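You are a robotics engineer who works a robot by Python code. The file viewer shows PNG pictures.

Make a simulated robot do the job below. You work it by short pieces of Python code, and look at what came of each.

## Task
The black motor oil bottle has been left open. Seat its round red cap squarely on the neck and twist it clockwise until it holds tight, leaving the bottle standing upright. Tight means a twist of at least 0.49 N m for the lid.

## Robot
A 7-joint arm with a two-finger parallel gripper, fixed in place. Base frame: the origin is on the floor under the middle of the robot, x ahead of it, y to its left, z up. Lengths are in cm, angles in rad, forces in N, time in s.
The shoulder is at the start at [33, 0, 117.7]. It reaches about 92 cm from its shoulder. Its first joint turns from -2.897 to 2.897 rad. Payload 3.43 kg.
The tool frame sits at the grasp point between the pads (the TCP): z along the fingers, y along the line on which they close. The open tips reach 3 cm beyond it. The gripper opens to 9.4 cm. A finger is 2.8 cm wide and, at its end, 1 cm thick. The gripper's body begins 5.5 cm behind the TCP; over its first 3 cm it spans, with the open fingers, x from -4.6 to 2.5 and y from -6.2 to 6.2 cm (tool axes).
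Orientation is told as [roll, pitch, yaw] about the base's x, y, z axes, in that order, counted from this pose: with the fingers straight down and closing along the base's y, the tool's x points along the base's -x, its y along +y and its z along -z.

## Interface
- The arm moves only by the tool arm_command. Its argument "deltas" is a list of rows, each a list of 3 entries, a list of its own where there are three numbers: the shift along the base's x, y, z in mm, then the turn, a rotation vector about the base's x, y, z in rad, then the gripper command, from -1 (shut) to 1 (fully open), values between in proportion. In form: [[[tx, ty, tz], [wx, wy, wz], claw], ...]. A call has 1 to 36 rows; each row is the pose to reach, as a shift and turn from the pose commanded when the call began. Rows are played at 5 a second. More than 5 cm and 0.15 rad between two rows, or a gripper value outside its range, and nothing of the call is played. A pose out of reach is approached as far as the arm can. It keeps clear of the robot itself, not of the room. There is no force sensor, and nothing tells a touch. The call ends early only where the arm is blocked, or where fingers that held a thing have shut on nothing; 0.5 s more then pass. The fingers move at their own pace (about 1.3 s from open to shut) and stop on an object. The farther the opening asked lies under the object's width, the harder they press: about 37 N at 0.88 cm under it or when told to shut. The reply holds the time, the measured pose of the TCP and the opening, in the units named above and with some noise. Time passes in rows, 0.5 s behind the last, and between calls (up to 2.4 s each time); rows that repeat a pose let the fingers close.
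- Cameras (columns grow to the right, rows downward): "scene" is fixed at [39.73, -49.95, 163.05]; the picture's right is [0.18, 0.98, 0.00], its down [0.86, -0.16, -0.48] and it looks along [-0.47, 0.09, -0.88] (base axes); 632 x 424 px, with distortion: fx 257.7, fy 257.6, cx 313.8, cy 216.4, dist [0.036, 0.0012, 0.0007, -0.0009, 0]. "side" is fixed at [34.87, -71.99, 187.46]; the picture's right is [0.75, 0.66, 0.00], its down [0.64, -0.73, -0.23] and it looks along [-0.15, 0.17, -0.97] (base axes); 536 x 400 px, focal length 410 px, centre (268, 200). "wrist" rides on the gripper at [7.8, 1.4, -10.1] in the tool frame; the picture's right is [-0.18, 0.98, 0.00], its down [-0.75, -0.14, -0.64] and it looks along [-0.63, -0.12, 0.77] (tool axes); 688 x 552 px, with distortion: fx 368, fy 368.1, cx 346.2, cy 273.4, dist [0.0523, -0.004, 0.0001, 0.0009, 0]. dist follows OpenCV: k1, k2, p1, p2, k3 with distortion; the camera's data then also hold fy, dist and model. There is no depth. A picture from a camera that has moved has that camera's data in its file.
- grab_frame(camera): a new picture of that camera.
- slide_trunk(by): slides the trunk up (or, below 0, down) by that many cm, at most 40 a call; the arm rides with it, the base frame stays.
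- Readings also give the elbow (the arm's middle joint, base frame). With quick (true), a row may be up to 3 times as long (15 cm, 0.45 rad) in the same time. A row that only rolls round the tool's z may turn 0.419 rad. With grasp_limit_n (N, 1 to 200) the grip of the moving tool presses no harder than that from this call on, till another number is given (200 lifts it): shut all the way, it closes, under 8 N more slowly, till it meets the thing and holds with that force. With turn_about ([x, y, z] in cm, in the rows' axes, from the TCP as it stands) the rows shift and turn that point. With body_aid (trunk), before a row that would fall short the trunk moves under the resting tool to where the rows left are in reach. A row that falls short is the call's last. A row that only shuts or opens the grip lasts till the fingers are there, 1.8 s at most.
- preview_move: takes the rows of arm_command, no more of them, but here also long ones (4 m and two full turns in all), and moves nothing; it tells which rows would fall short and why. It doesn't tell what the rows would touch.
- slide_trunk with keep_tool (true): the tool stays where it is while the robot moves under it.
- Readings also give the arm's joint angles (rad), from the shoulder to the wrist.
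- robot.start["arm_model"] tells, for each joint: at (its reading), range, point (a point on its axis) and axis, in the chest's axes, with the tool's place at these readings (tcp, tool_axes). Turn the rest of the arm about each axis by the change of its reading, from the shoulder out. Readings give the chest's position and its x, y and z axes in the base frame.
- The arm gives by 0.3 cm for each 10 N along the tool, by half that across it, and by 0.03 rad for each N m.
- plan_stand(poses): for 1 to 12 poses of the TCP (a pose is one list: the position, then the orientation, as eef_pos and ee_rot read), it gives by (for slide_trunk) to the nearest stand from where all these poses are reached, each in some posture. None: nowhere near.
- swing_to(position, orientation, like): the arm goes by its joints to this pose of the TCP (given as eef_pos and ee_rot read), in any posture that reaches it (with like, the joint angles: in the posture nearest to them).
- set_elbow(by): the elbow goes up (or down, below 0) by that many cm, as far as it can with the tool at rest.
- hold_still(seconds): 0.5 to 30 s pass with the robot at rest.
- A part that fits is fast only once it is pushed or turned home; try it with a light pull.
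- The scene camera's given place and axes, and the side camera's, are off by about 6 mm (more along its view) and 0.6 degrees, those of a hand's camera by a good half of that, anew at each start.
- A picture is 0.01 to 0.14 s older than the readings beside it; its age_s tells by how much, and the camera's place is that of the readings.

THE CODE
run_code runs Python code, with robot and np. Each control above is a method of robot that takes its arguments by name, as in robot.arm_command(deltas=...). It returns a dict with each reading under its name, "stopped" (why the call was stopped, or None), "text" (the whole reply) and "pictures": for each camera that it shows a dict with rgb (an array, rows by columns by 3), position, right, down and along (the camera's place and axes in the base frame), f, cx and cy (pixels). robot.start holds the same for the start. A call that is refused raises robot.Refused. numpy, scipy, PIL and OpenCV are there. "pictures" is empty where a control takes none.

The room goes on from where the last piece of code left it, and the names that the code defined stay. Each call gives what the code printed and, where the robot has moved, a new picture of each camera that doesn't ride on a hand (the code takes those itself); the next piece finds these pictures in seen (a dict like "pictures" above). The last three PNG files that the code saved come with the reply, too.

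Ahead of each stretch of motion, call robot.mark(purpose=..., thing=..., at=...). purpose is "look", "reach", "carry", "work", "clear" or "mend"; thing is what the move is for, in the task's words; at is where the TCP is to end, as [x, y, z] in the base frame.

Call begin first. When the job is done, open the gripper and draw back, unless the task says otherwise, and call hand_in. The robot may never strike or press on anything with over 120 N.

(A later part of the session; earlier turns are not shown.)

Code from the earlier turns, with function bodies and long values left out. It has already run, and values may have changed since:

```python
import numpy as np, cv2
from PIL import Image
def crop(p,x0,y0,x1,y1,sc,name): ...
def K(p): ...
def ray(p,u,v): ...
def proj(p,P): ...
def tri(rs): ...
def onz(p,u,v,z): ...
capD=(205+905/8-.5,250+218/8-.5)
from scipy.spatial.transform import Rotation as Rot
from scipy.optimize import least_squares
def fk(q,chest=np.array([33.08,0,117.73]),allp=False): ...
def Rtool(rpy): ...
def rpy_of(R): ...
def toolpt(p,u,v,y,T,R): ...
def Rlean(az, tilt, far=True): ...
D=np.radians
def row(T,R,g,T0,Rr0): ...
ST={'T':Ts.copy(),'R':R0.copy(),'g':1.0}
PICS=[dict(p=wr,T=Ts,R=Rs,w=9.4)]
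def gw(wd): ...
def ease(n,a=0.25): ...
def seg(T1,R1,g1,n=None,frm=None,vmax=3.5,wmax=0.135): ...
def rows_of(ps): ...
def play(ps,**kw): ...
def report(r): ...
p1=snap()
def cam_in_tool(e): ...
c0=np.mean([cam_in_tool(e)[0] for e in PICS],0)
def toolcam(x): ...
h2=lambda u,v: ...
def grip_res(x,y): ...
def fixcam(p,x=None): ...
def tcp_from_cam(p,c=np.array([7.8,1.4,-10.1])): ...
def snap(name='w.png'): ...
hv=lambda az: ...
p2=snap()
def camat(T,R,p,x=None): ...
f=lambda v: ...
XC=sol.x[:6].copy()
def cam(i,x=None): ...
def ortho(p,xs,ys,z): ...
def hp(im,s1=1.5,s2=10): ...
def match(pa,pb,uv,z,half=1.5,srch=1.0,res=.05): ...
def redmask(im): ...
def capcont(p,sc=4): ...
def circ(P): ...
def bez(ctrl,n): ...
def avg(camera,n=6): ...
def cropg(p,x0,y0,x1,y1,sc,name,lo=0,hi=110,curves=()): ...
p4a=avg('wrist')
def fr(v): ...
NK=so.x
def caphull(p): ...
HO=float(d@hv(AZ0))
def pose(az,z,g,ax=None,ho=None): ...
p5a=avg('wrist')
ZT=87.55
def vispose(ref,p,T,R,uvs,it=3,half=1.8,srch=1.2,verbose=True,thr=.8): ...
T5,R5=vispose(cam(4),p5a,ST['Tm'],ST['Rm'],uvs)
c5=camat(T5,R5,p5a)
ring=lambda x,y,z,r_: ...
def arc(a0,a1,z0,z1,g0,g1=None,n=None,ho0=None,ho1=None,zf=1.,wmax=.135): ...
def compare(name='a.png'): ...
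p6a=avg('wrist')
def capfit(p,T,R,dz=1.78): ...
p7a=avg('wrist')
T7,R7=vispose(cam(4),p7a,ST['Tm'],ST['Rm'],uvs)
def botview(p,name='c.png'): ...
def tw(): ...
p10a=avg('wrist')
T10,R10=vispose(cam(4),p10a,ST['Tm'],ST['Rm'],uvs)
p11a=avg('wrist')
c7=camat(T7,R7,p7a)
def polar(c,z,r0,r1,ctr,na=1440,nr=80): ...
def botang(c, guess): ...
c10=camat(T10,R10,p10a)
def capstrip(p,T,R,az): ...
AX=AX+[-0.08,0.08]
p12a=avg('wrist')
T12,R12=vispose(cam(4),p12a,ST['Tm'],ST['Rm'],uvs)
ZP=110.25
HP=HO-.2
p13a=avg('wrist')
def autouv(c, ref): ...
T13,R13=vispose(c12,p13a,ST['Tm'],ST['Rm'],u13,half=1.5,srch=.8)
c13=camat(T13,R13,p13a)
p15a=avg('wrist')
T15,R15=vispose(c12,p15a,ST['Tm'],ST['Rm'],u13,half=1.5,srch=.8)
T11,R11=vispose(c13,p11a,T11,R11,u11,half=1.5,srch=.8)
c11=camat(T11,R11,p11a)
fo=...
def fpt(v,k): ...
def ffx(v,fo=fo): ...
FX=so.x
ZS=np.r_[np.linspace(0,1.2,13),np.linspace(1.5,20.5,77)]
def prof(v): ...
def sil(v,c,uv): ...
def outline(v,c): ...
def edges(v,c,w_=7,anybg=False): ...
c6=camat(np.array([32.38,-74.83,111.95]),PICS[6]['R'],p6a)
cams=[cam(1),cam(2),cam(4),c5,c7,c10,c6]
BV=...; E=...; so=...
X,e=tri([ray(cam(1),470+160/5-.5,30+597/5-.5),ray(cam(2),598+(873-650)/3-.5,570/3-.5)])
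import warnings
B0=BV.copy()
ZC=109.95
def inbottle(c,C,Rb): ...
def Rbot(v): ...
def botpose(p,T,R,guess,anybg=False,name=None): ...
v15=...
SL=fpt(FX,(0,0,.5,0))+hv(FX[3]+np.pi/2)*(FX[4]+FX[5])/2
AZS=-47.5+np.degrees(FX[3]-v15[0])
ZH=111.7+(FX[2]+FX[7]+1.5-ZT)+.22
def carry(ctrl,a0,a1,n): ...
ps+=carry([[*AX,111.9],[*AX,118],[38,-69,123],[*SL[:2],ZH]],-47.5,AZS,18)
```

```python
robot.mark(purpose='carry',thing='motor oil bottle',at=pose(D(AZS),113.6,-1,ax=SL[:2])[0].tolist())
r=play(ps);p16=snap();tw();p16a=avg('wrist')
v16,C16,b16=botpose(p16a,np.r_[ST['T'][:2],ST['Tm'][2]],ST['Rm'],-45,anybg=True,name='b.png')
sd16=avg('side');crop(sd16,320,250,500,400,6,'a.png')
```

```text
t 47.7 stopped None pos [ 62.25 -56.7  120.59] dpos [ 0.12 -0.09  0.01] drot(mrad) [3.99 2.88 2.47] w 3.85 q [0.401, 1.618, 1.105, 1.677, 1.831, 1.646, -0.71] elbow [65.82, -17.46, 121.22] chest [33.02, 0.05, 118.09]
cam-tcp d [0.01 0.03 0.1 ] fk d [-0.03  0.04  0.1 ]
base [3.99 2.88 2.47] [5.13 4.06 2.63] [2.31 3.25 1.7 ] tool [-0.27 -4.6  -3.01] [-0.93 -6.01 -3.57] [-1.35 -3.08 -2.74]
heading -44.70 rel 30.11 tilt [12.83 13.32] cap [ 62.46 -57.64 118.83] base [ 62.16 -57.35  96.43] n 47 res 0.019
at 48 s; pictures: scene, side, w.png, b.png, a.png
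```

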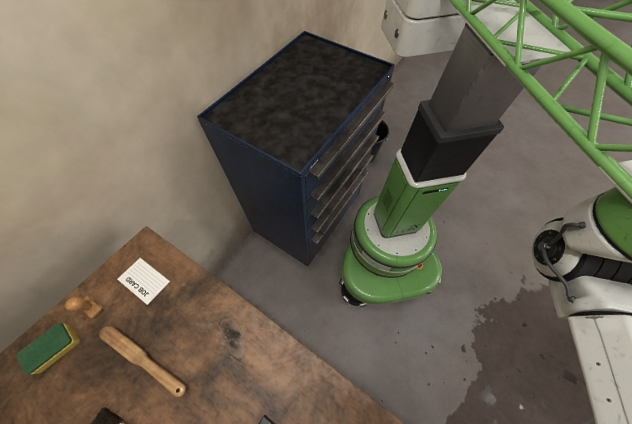

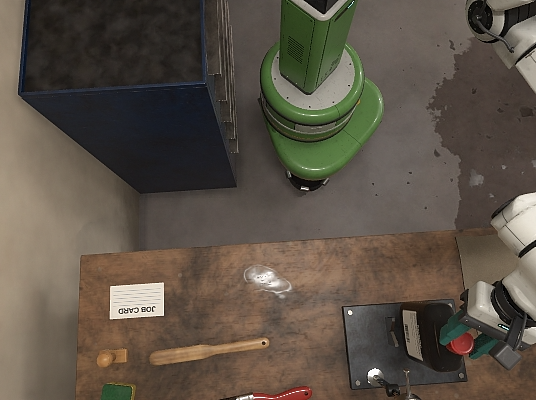

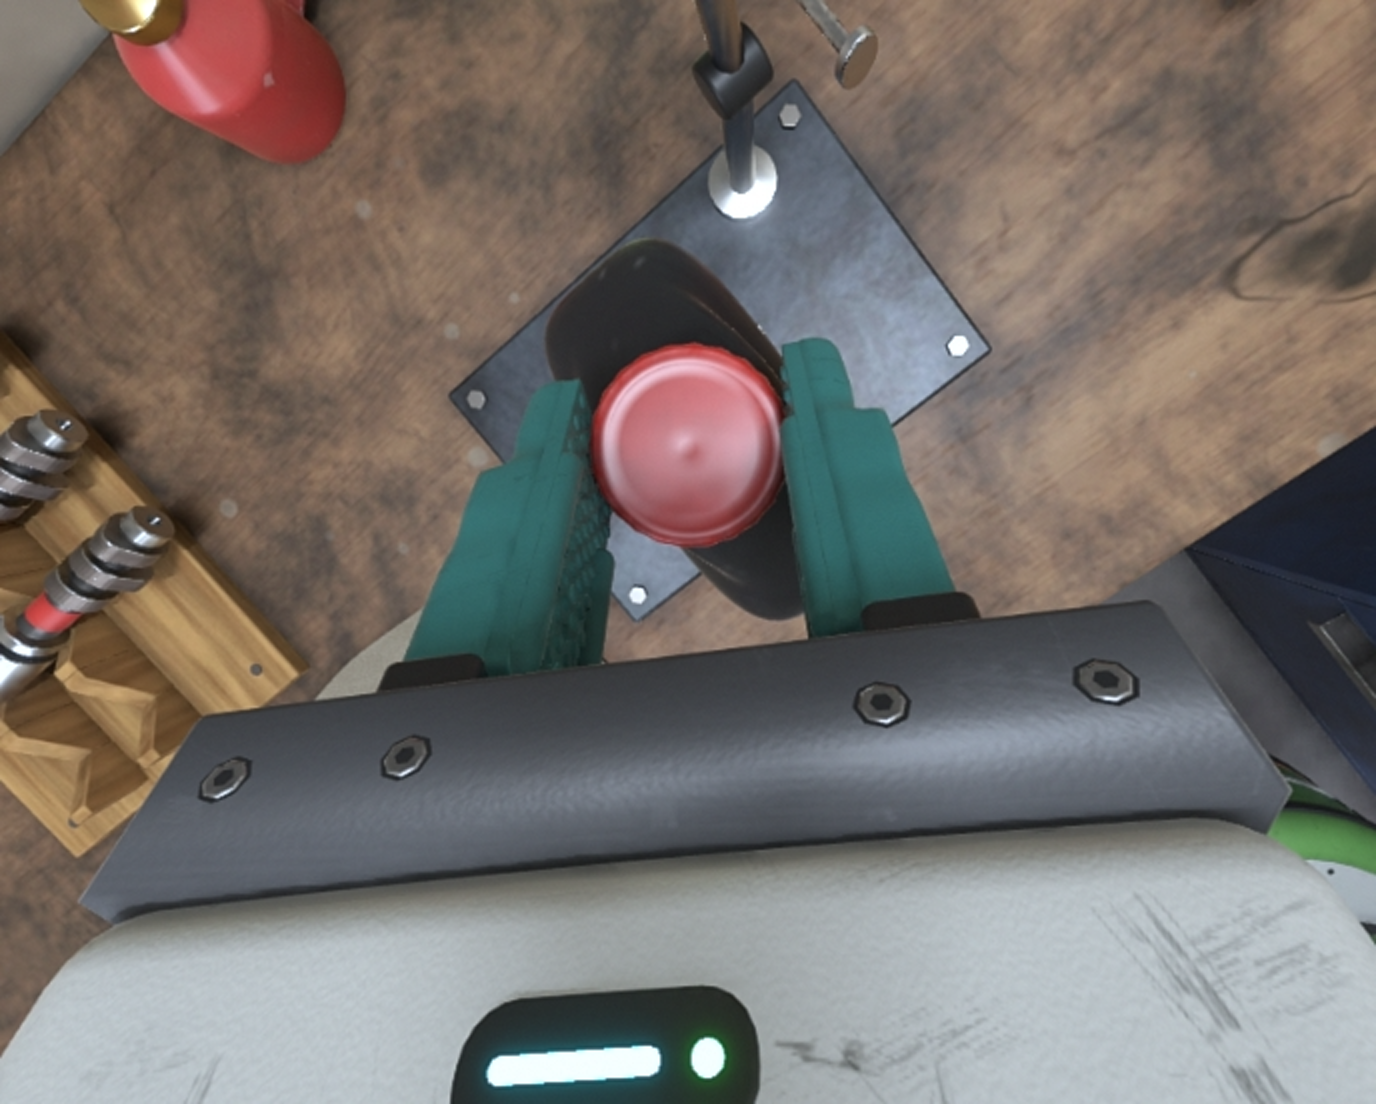

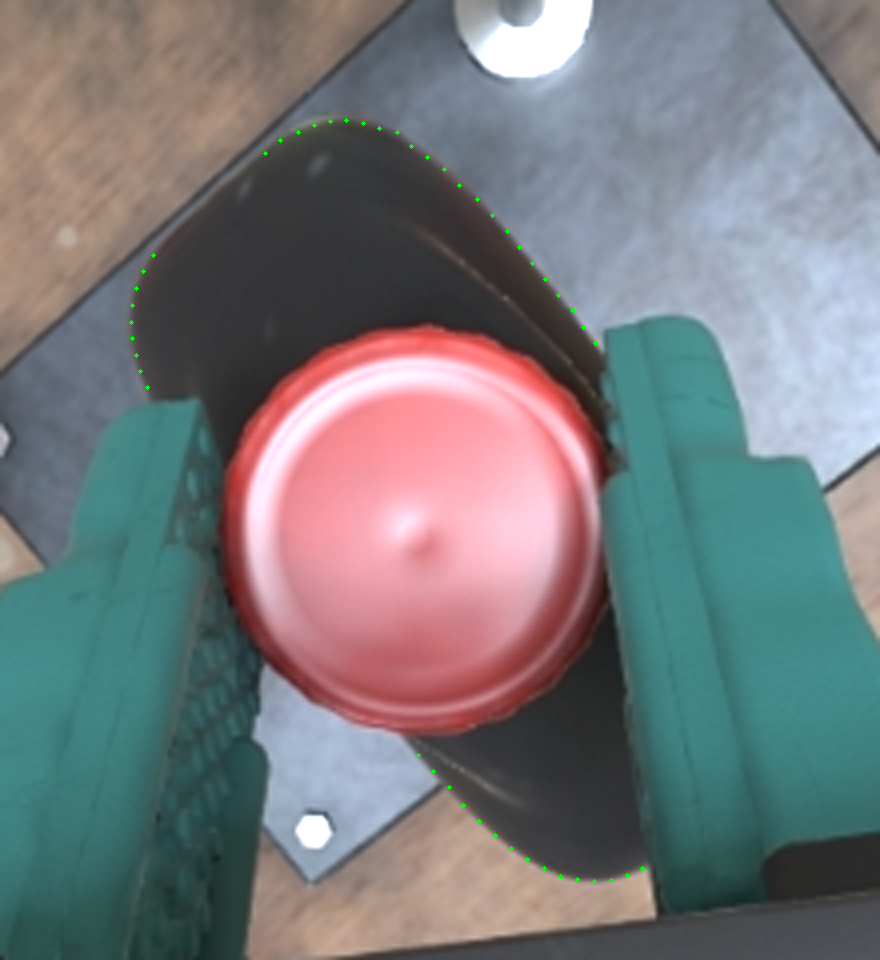

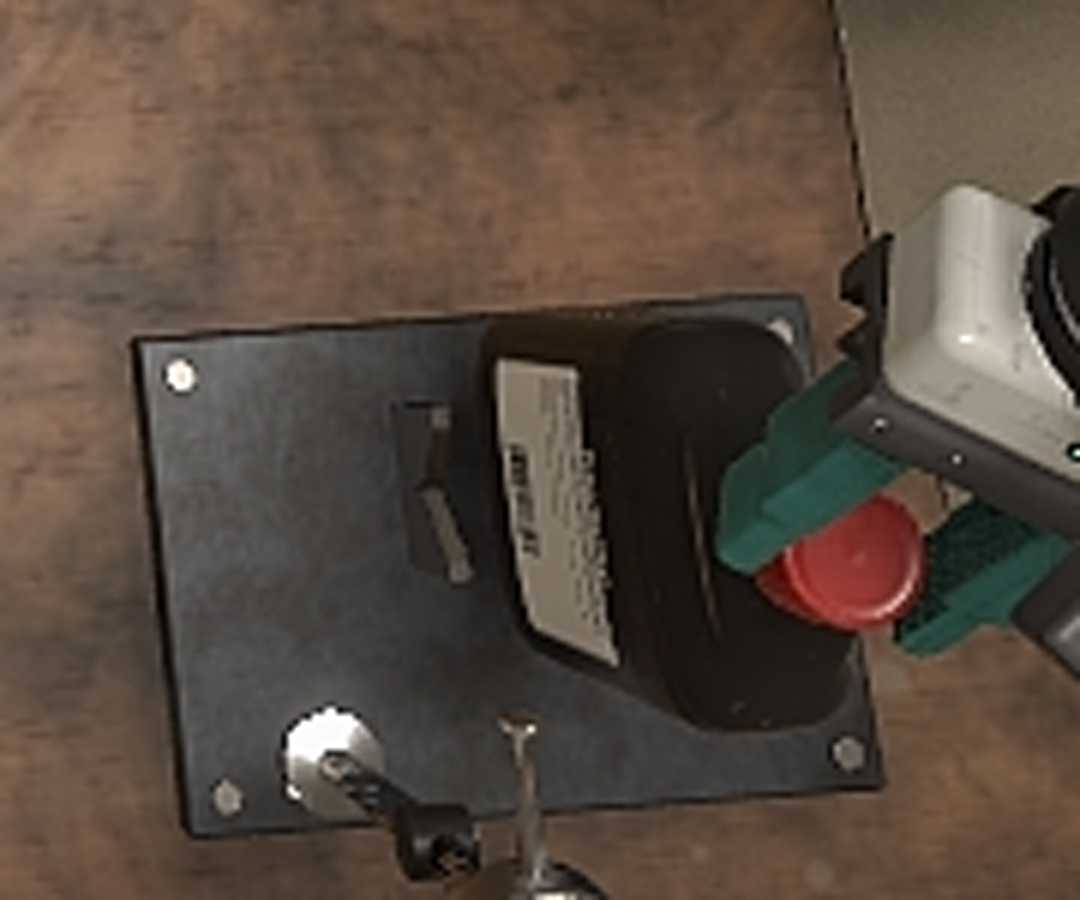

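```python
def pert(c,x):
    R=Rot.from_rotvec(x[3:]).as_matrix();return dict(c,position=c['position']+x[:3],right=R@c['right'],down=R@c['down'],along=R@c['along'])
T16=ST['T']+[0.03,0,0.07];R16=Rot.from_rotvec(np.array([3.8,3.4,2.3])/1000).as_matrix()@ST['R']
c16=camat(T16,R16,p16a)
s6=lambda u,v,y0=280:(320+u/6-.5,y0+v/6-.5)
CS=[cam(1),cam(4),c11,c13,c16,cam(2),sd16]
BO=[(0,(0,0),h2(582,137)),(0,(0,1),h2(111,117)),(1,(0,0),h2(317,212)),(2,(0,0),h2(308,612)),(2,(1,0),h2(100,363)),(3,(0,0),h2(248,417)),(3,(1,0),h2(141,73)),
(4,(0,0),h2(958,346)),(4,(1,0),h2(790,116)),(4,(1,1),h2(476,400)),(4,(0,1),h2(638,595)),(5,(0,0),h2(452,48)),(6,(0,0),s6(180,195)),(6,(1,0),s6(228,617)),(6,(1,1),s6(849,572)),(6,(0,1),s6(779,154))]
PR=[((0,.5,.07,1),s6(440,237)),((0,.5,.93,1),s6(460,392)),((1,.5,.07,1),s6(618,225)),((1,.5,.93,1),s6(640,378))]
def bolt(v,b,k): return np.array([v[0],v[1],b[4]])+hv(v[3])*b[k[0]]+hv(v[3]+np.pi/2)*b[2+k[1]]
def ba(x):
    v=x[:8];b=x[8:13];X=x[13:].reshape(-1,6);cs=[pert(c,xx) for c,xx in zip(CS,X)]
    res=[ffx(v,[(cs[i],)+fo[i][1:] for i in range(3)])/.3]
    res+=[(proj(cs[i],bolt(v,b,k))[0]-uv)/(.25 if i==6 else .4) for i,k,uv in BO]
    res+=[(proj(cs[6],fpt(v,k))[0]-uv)/.25 for k,uv in PR]
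    res+=[(proj(cs[6],[40.41,-61.39,89.75])[0]-capD)/.4,(proj(cs[6],NK[:3])[0]-(205+335/8-.5,250+385/8-.5))/.5]
    res+=[(X[:6,:3]/.08).ravel(),(X[:6,3:]/.003).ravel(),X[6,:3]/.7,X[6,3:]/.01]
    return np.concatenate(res)
so=least_squares(ba,np.r_[FX,-1.4,14,-7.8,15,90,np.zeros(42)]);x=so.x;FX2=x[:8];FB=x[8:13];X=x[13:].reshape(-1,6)
print(FX2,np.degrees(FX2[3]),FB,'gap',FX2[4]-FX2[5],'rms',so.fun.std());print(X*[1,1,1,1000,1000,1000])
SL2=fpt(FX2,(0,0,.5,0))+hv(FX2[3]+np.pi/2)*(FX2[4]+FX2[5])/2;print(SL2,'bolt mid v',(FB[2]+FB[3])/2,(FX2[4]+FX2[5])/2)
eu,ev=hv(FX2[3]),hv(FX2[3]+np.pi/2)
uvw=lambda P:np.array([(P-SL2)@eu,(P-SL2)@ev,P[2]-SL2[2]])
R16b=Rot.from_rotvec(X[4,3:]).as_matrix()@R16;T16b=pert(c16,X[4])['position']-R16b@(c0+XC[:3]);print(T16b-ST['T'])
v16,C16,b16=botpose(p16a,T16b,R16b,-45,anybg=True);print(uvw(C16),uvw(b16))
# the same, taking the bottle as fixed in the grip since it stood on the bench
Rb=R16b@R15.T@Rbot([v15[0],0,0]);b_=C16+Rb@[0,0,ZT-ZC];print('rigid',uvw(b_))
Rb2=Rbot(v16)@Rbot(v15).T@Rbot([v15[0],0,0]);print('debiased',uvw(C16+Rb2@[0,0,ZT-ZC]))
SD=pert(sd16,X[6]);print('cap in side',proj(SD,C16+[0,0,.2]),s6(857,557,250))
def ringb(C,Rb,z,ins=0):
    t=np.linspace(0,2*np.pi,90);P=np.c_[(BV[3]-ins)*np.sign(np.cos(t))*abs(np.cos(t))**.5,(BV[4]-ins)*np.sign(np.sin(t))*abs(np.sin(t))**.5,np.full(90,ZT+z-ZC)];return C+P@Rb.T
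cropg(sd16,375,290,485,385,11,'a.png',hi=120,curves=[(proj(SD,ringb(C16,Rb2,.5,.04)),(0,255,0)),(proj(SD,ringb(C16,Rb2,14.7)),(0,255,255)),(proj(SD,[fpt(FX2,(0,j,k,l)) for j in (0,1) for k in (0,1) for l in (0,1)]),(255,255,0))]);
```

```text
[ 57.61 -58.18  89.73  -0.78   6.48   0.69   5.96   5.22] -44.769278126051766 [-1.52 13.46 -7.93 15.1  90.17] gap 5.790855594715264 rms 0.674295973902177
[[ 0.05 -0.04 -0.04  2.4   1.3  -1.86]
 [-0.03 -0.05  0.02  2.32 -0.79 -0.51]
 [-0.01 -0.02  0.03  2.81  0.17 -0.77]
 [-0.02  0.01  0.02  0.15 -0.09  0.47]
 [-0.01  0.05 -0.    3.17  0.8  -0.34]
 [-0.04  0.02 -0.02  0.61  1.23  0.36]
 [-0.16 -0.52 -0.15 -1.25 -0.47  0.29]]
[ 62.24 -57.73  89.73] bolt mid v 3.584197688710318 3.5826445375234215
[0.01 0.09 0.07]
heading -44.82 rel 30.01 tilt [14.76 13.43] cap [ 62.47 -57.54 118.89] base [ 62.17 -57.21  96.5 ] n 47 res 0.017
[ 0.03  0.29 29.17] [-0.42  0.32  6.77]
rigid [-0.3   0.49  6.77]
debiased [-0.35  0.34  6.77]
cap in side [[462.61 343.06]] (462.33333333333337, 342.3333333333333)
at 48 s; pictures: a.png
```

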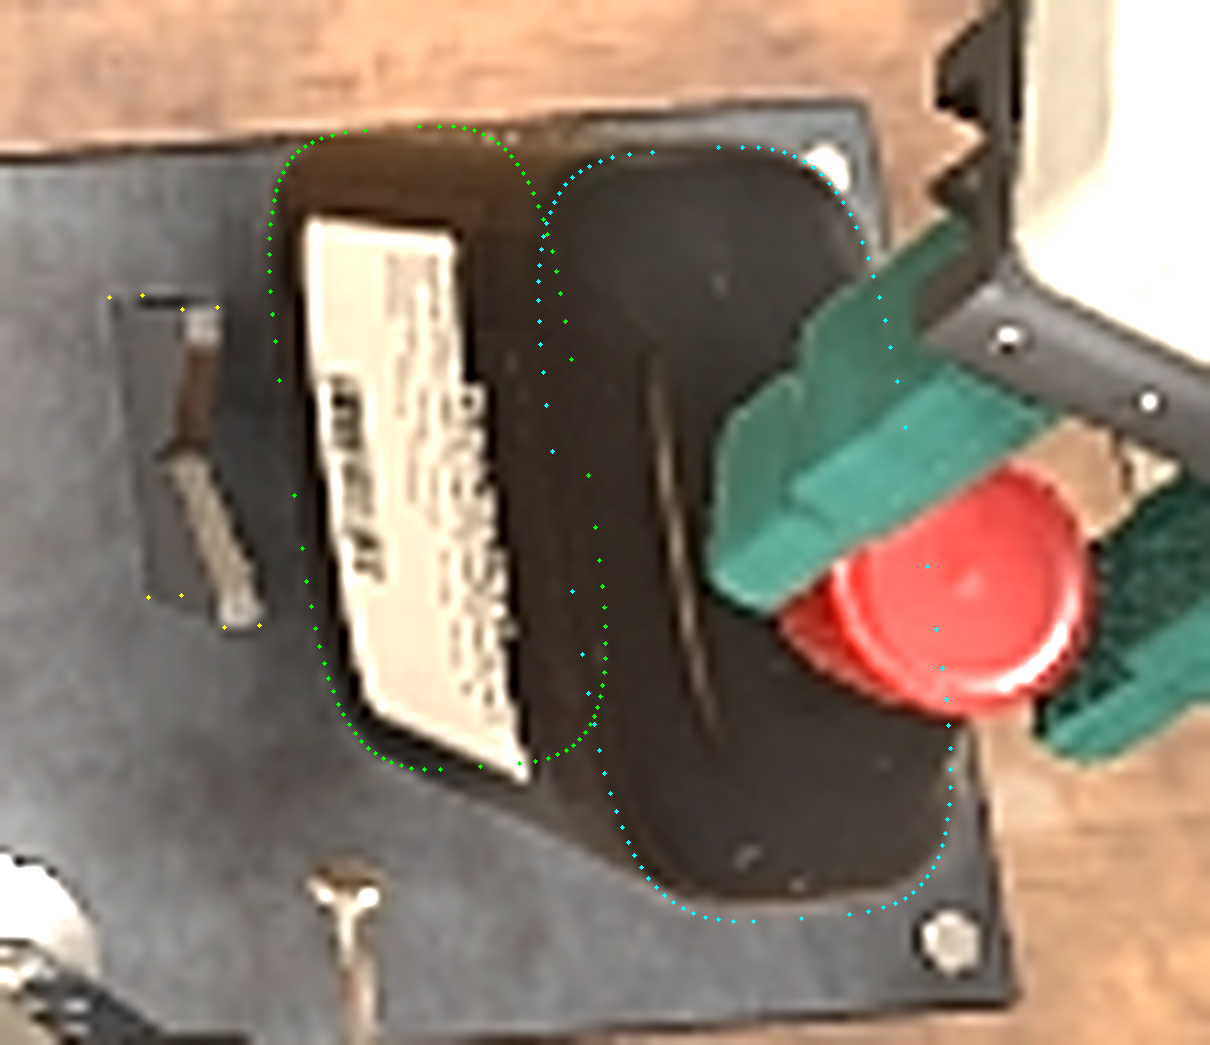

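```python
AS=SL[:2]-0.35*ev[:2]+0.25*eu[:2]
ps=[pose(D(AZS),ZH-dz,-1,ax=SL[:2]+(AS-SL[:2])*u) for dz,u in ((.2,.4),(.55,.8),(.9,1),(1.25,1),(1.55,1),(1.85,1),(2.15,1),(2.4,1),(2.6,1))]
robot.mark(purpose='carry',thing='motor oil bottle',at=pose(D(AZS),113.8,-1,ax=AS)[0].tolist())
r=play(ps);p17=snap();tw();p17a=avg('wrist')
def findbolt(p,uv):
    u,v=np.round(uv).astype(int);g=p['rgb'][v-10:v+11,u-10:u+11].astype(np.float32);g=cv2.resize(g[...,0],None,fx=4,fy=4,interpolation=cv2.INTER_CUBIC)
    t=(np.median(g)+np.percentile(g,96))/2;n,lab,st,ce=cv2.connectedComponentsWithStats((g>t).astype(np.uint8))
    k=1+np.argmin([np.linalg.norm(c-41.5)+(100 if a<400 else 0) for c,a in zip(ce[1:],st[1:,4])]);return (ce[k]+.5)/4-.5+[u-10,v-10]
KS=[(0,0),(1,0),(1,1),(0,1)]
c16b=camat(T16b,R16b,p16a);BP=np.array([onz(c16b,*findbolt(p16a,proj(c16b,bolt(FX2,FB,k))[0]),FB[4]) for k in KS]);print(BP-[bolt(FX2,FB,k) for k in KS])
uvf=[(60,100),(100,120),(60,150),(140,130),(120,180),(170,170),(200,110),(220,60),(260,40),(300,40),(160,230),(470,60),(520,60),(570,60),(500,110),(560,120),(540,180),(590,190),(530,240),(630,50)]
def fixpose(p,guess):
    T,R=vispose(c16b,p,np.r_[ST['T'][:2],ST['Tm'][2]],ST['Rm'],uvf)
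    print('vis',T-ST['T'],Rot.from_matrix(R@ST['R'].T).as_rotvec()*1000,'r',capfit(p,T,R)[1])
    v,C,b=botpose(p,T,R,guess,anybg=True,name='b.png');print('cap',uvw(C),'base',uvw(b));return T,R,v
T17,R17,v17=fixpose(p17a,-45)
cropg(avg('side'),375,290,485,385,10,'a.png',hi=120);
```

```text
t 50.1 stopped None pos [ 62.02 -57.11 118.03] dpos [-0.04 -0.07  0.05] drot(mrad) [4.21 2.04 1.97] w 3.85 q [0.396, 1.581, 1.141, 1.702, 1.868, 1.614, -0.721] elbow [65.82, -17.1, 119.96] chest [33.01, 0.05, 118.09]
cam-tcp d [-0.04 -0.12  0.1 ] fk d [-0.14 -0.01  0.21]
base [4.21 2.04 1.97] [2.23 1.76 1.07] [2.85 2.58 0.48] tool [ 0.23 -4.6  -2.14] [-0.43 -2.61 -1.49] [-1.28 -3.43 -1.29]
[[ 0.05  0.    0.  ]
 [ 0.06  0.    0.  ]
 [ 0.06 -0.02  0.  ]
 [ 0.09  0.    0.  ]]
n 20 med res 0.014057077711470356
vis [0.01 0.09 0.06] [6.48 3.53 2.5 ] r 1.967
heading -44.76 rel 30.04 tilt [15.53 11.12] cap [ 62.39 -57.96 116.28] base [ 62.14 -57.61  93.88] n 53 res 0.016
cap [ 0.27 -0.06 26.55] base [-0.15  0.02  4.15]
at 50 s; pictures: scene, side, w.png, b.png, a.png
```

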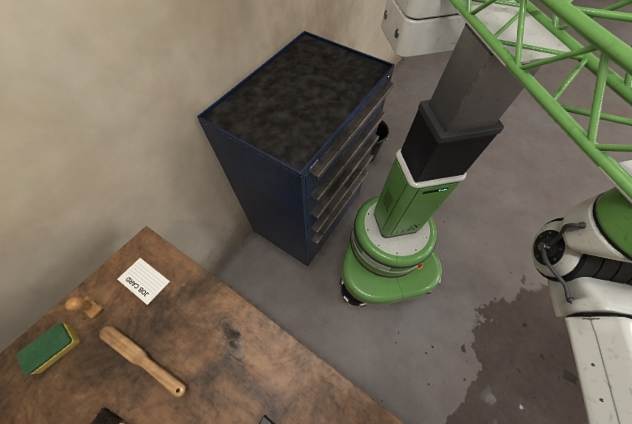

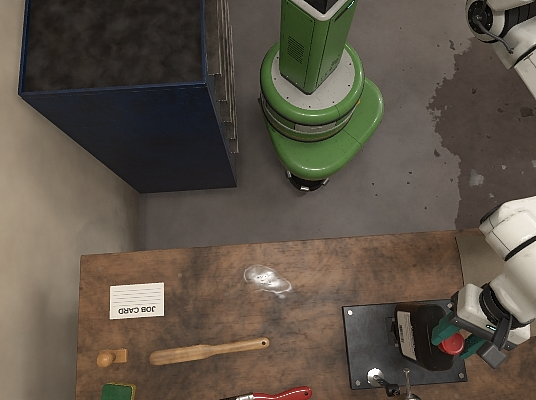

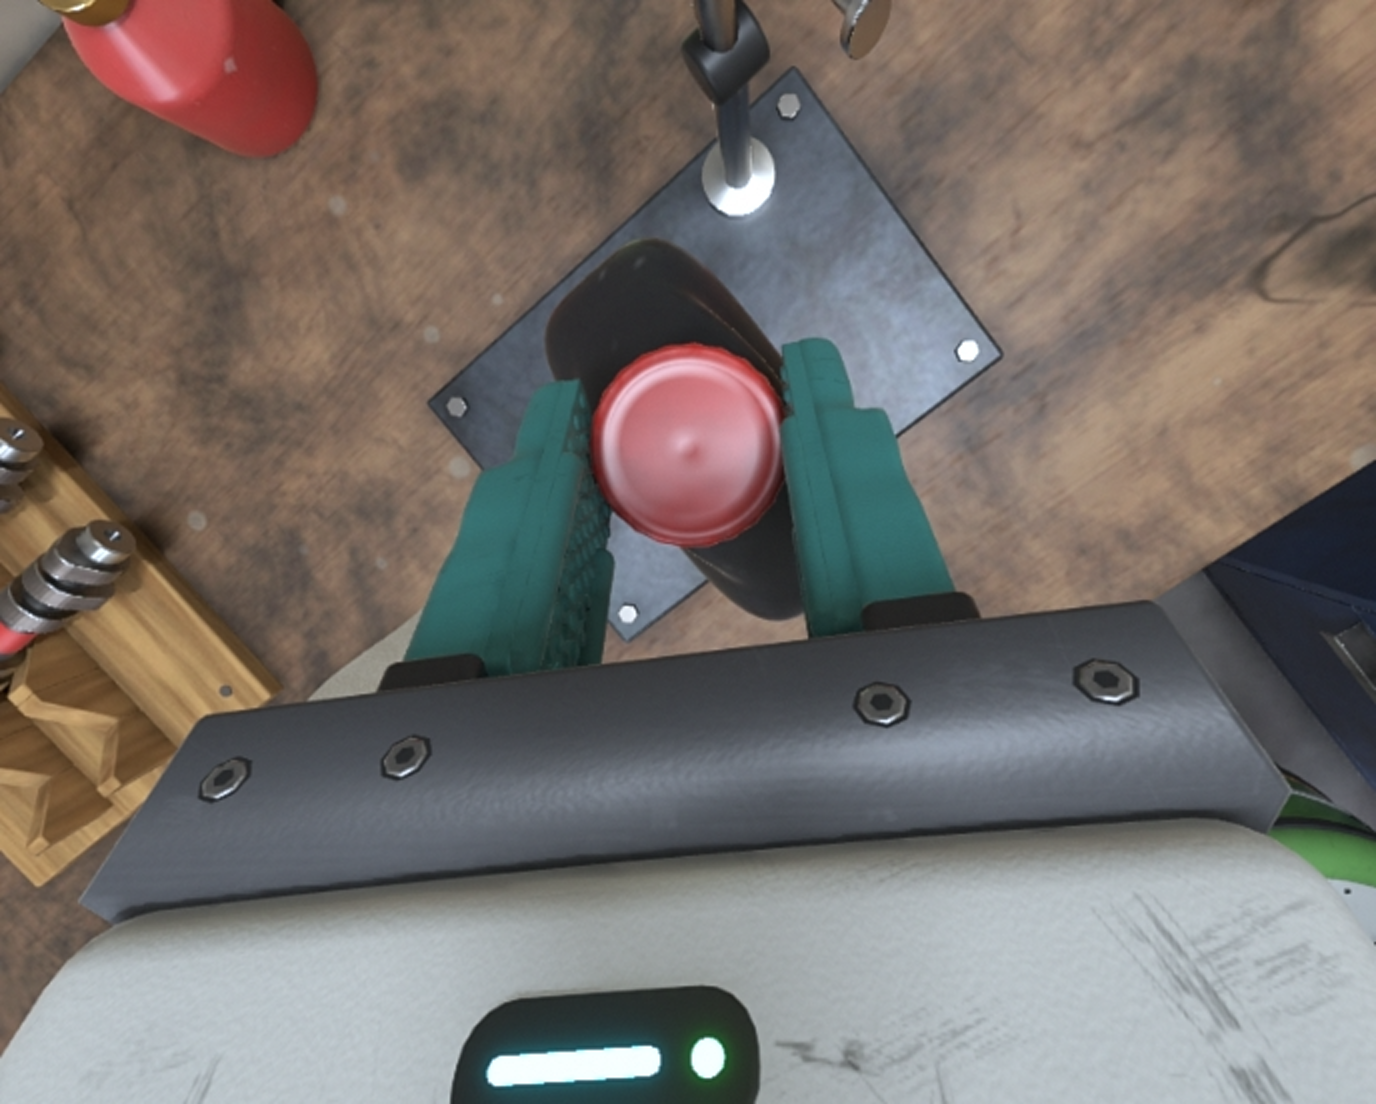

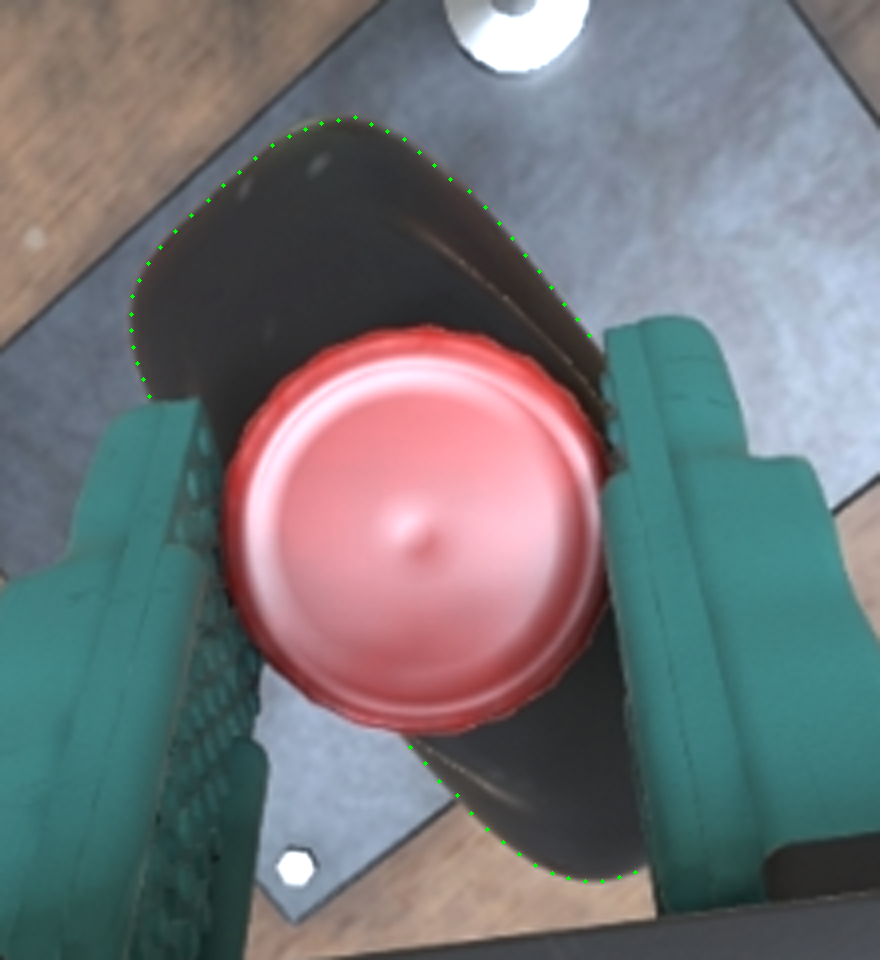

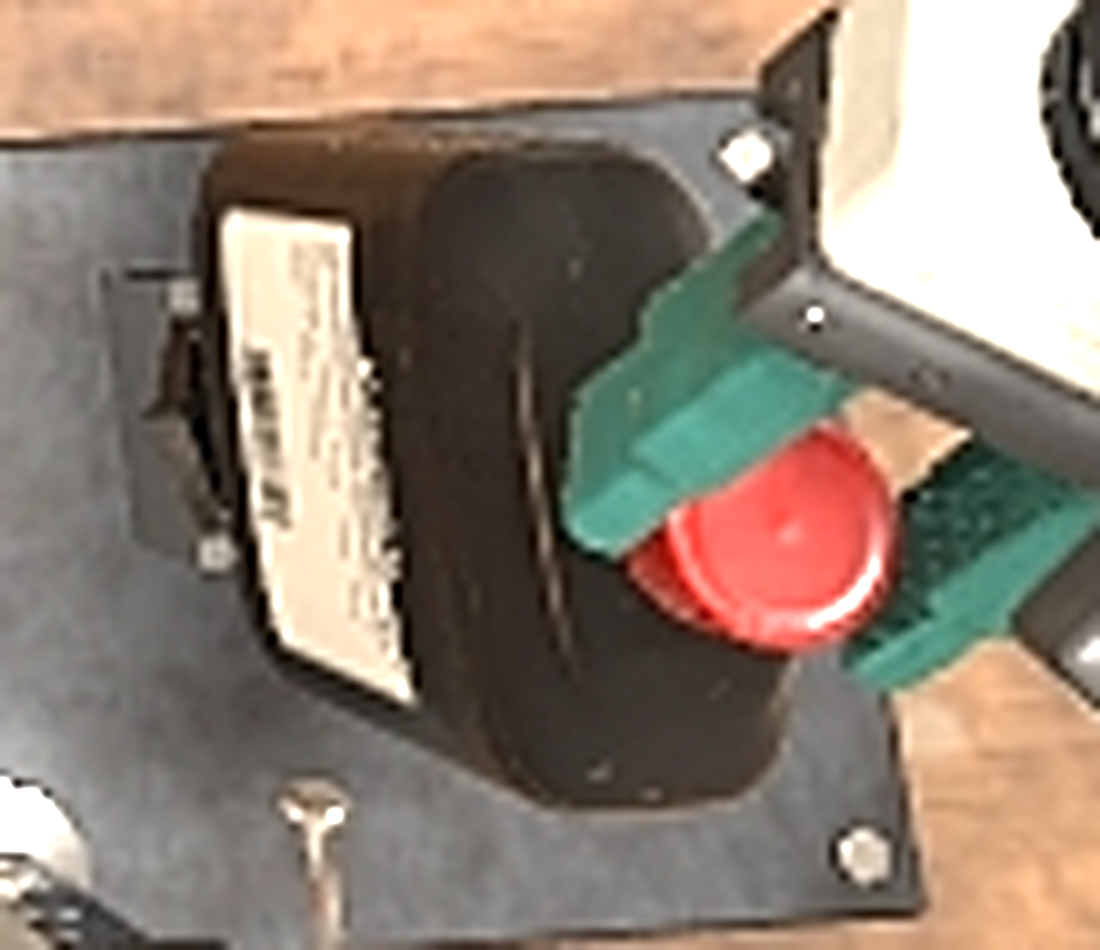

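```python
ZW=ZH-4.2
r=play([pose(D(AZS),ZH-dz,-1,ax=AS) for dz in (2.9,3.35,3.8,4.1,4.2)])
assert r['stopped'] is None and ST['Tm'][2]-ST['T'][2]<0.4
AXB=AX.copy();AX=AS.copy()
ps=arc(AZS,AZS-7,ZW,ZW,-1,n=4)
robot.mark(purpose='work',thing='red cap',at=ps[-1][0].tolist())
r=play(ps);p18=snap();tw();p18a=avg('wrist')
T18,R18,v18=fixpose(p18a,-48)
cropg(avg('side'),375,290,485,385,10,'a.png',hi=120);
```

```text
t 51.4 stopped None pos [ 61.99 -57.25 116.41] dpos [-0.07 -0.21  0.03] drot(mrad) [3.99 2.87 1.47] w 3.85 q [0.387, 1.557, 1.162, 1.719, 1.888, 1.597, -0.728] elbow [66.19, -17.33, 119.25] chest [33.01, 0.05, 118.09]
t 52.6 stopped None pos [ 62.15 -57.1  116.36] dpos [-0.04 -0.09 -0.02] drot(mrad) [0.96 4.52 4.14] w 3.85 q [0.374, 1.548, 1.147, 1.707, 1.843, 1.567, -0.593] elbow [66.22, -16.73, 118.67] chest [33.01, 0.05, 118.09]
cam-tcp d [-0.12 -0.06  0.02] fk d [-0.1  -0.03  0.08]
base [0.96 4.52 4.14] [2.47 2.13 5.1 ] [0.71 3.67 6.74] tool [-1.68 -1.58 -5.76] [ 1.02 -2.75 -5.3 ] [ 0.31 -1.22 -7.6 ]
n 20 med res 0.030421210364096396
vis [0.07 0.07 0.01] [4.51 3.37 7.57] r 1.979
heading -46.84 rel 34.67 tilt [13.39  8.41] cap [ 62.45 -57.98 114.62] base [ 62.26 -57.68  92.23] n 52 res 0.018
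cap [ 0.32 -0.03 24.9 ] base [-0.02  0.05  2.5 ]
at 53 s; pictures: scene, side, w.png, b.png, a.png
```

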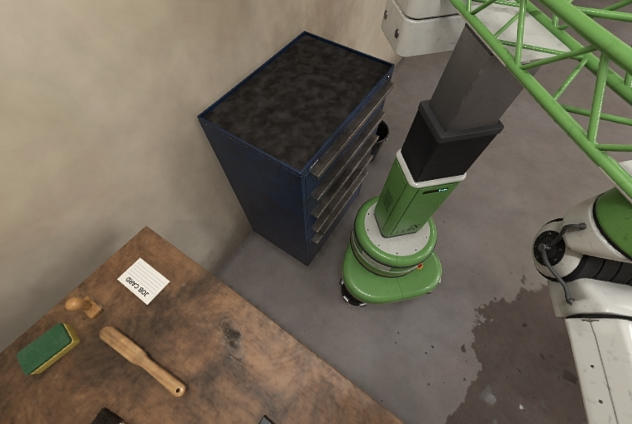

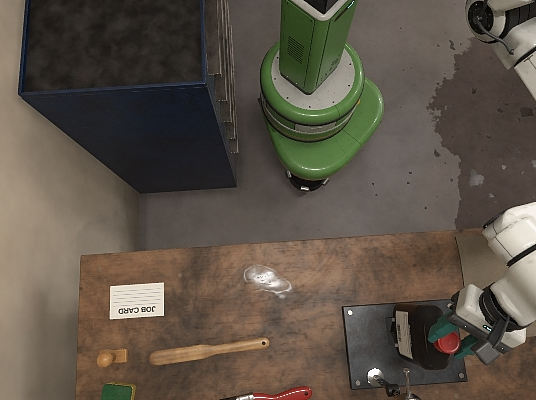

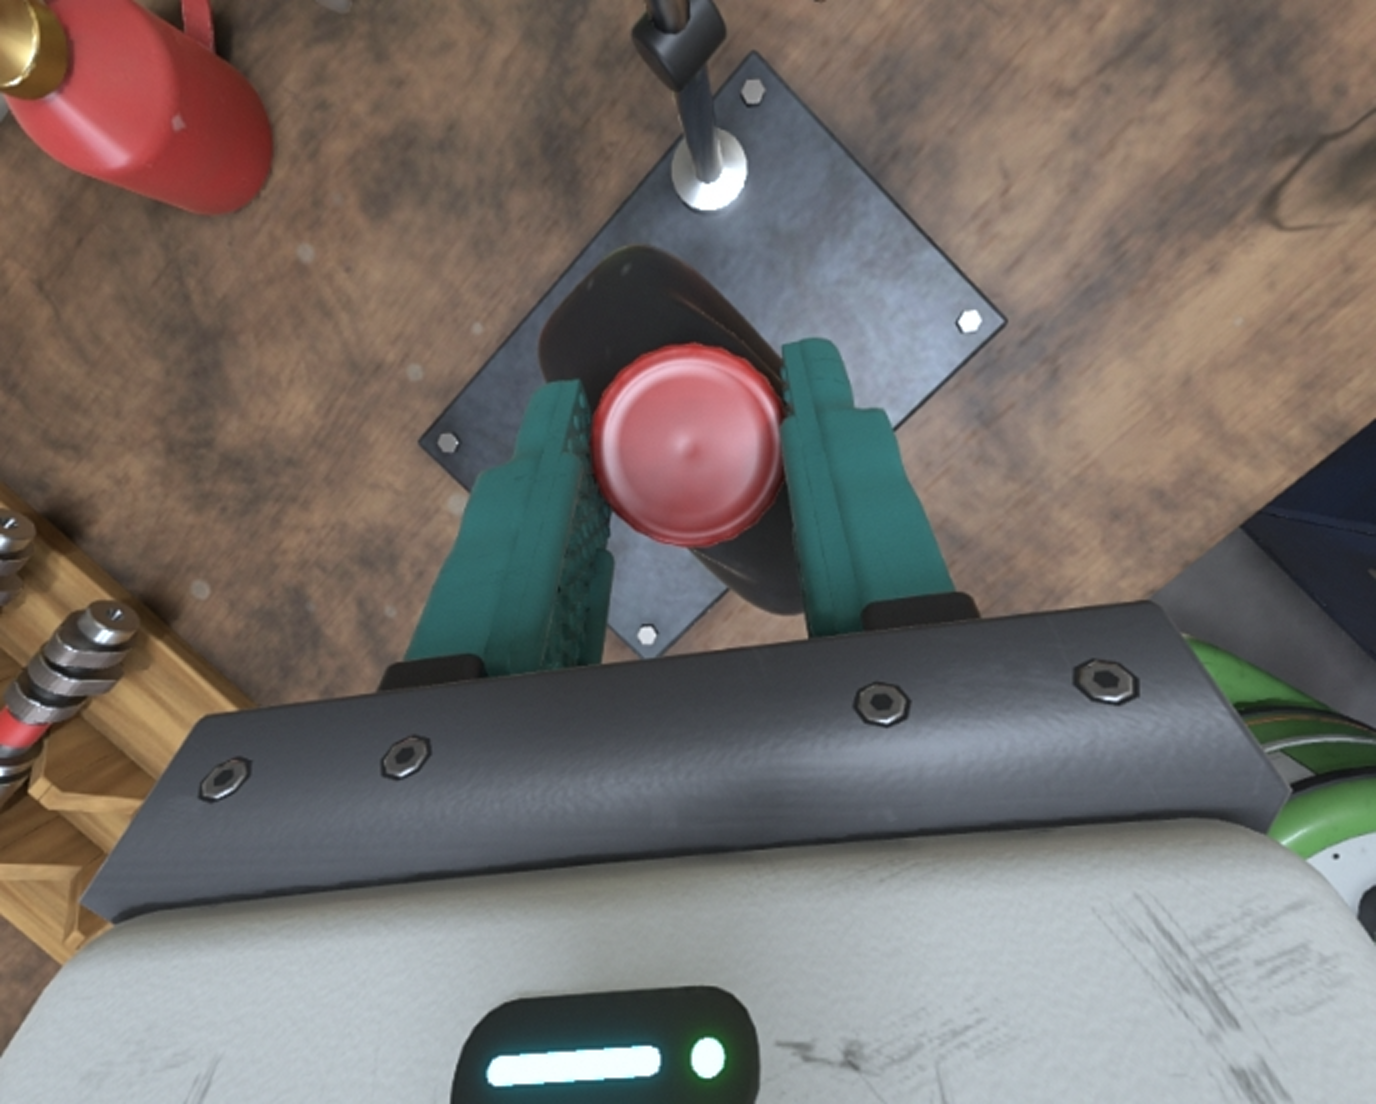

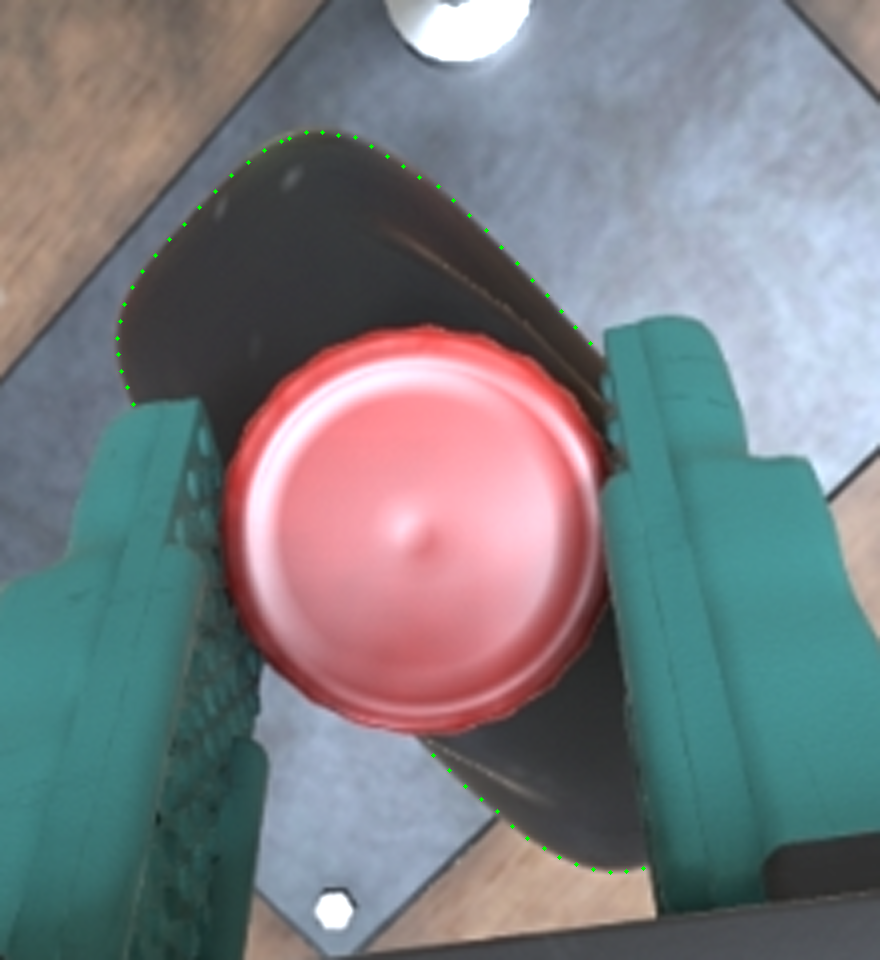

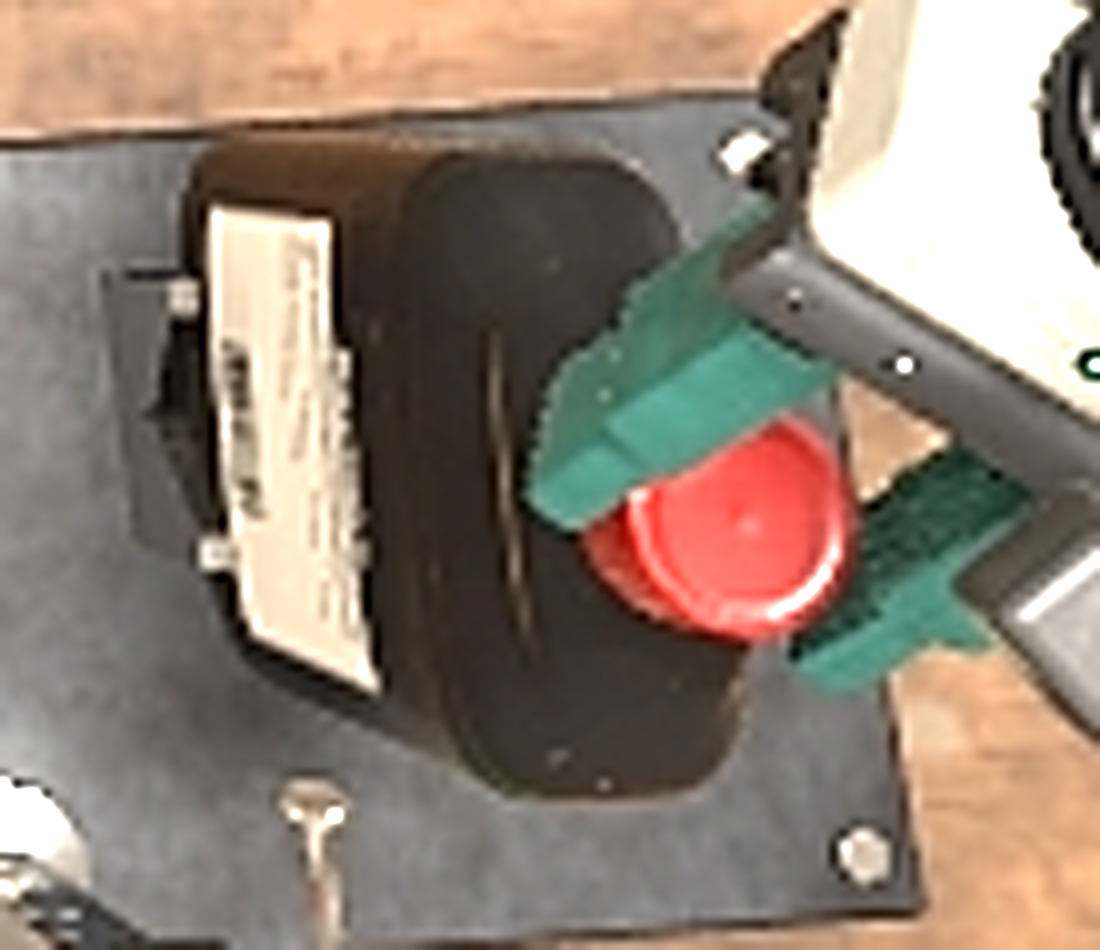

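```python
ps=arc(AZS-7,AZS-19,ZW,ZW,-1,n=4)
robot.mark(purpose='work',thing='red cap',at=ps[-1][0].tolist())
r=play(ps);p19=snap();tw();p19a=avg('wrist')
T19,R19,v19=fixpose(p19a,-47)
Image.fromarray(np.vstack([capstrip(p,T,R,a) for p,T,R,a in ((p17a,T17,R17,AZS),(p18a,T18,R18,AZS-7),(p19a,T19,R19,AZS-19))])).save('a.png')
```

```text
t 53.8 stopped None pos [ 62.38 -57.09 116.28] dpos [-0.04 -0.09 -0.1 ] drot(mrad) [ 1.8   3.36 15.08] w 3.85 q [0.365, 1.541, 1.117, 1.662, 1.751, 1.538, -0.356] elbow [66.43, -16.54, 118.49] chest [33.01, 0.07, 118.1]
cam-tcp d [-0.08 -0.06  0.03] fk d [-0.13 -0.02  0.1 ]
base [ 1.8   3.36 15.08] [ 2.55  2.75 13.73] [ 1.09  4.08 15.63] tool [  4.53  -1.57 -14.8 ] [  4.34  -2.36 -13.35] [  4.23  -0.8  -15.61]
n 17 med res 0.15313160788821278
vis [ 0.12 -0.09  0.03] [10.28  5.53 15.5 ] r 1.979
heading -47.02 rel 46.03 tilt [17.74  8.69] cap [ 62.5  -58.13 114.64] base [ 62.31 -57.74  92.25] n 50 res 0.015
cap [ 0.47 -0.1  24.92] base [0.05 0.05 2.52]
at 54 s; pictures: scene, side, w.png, b.png, a.png
```

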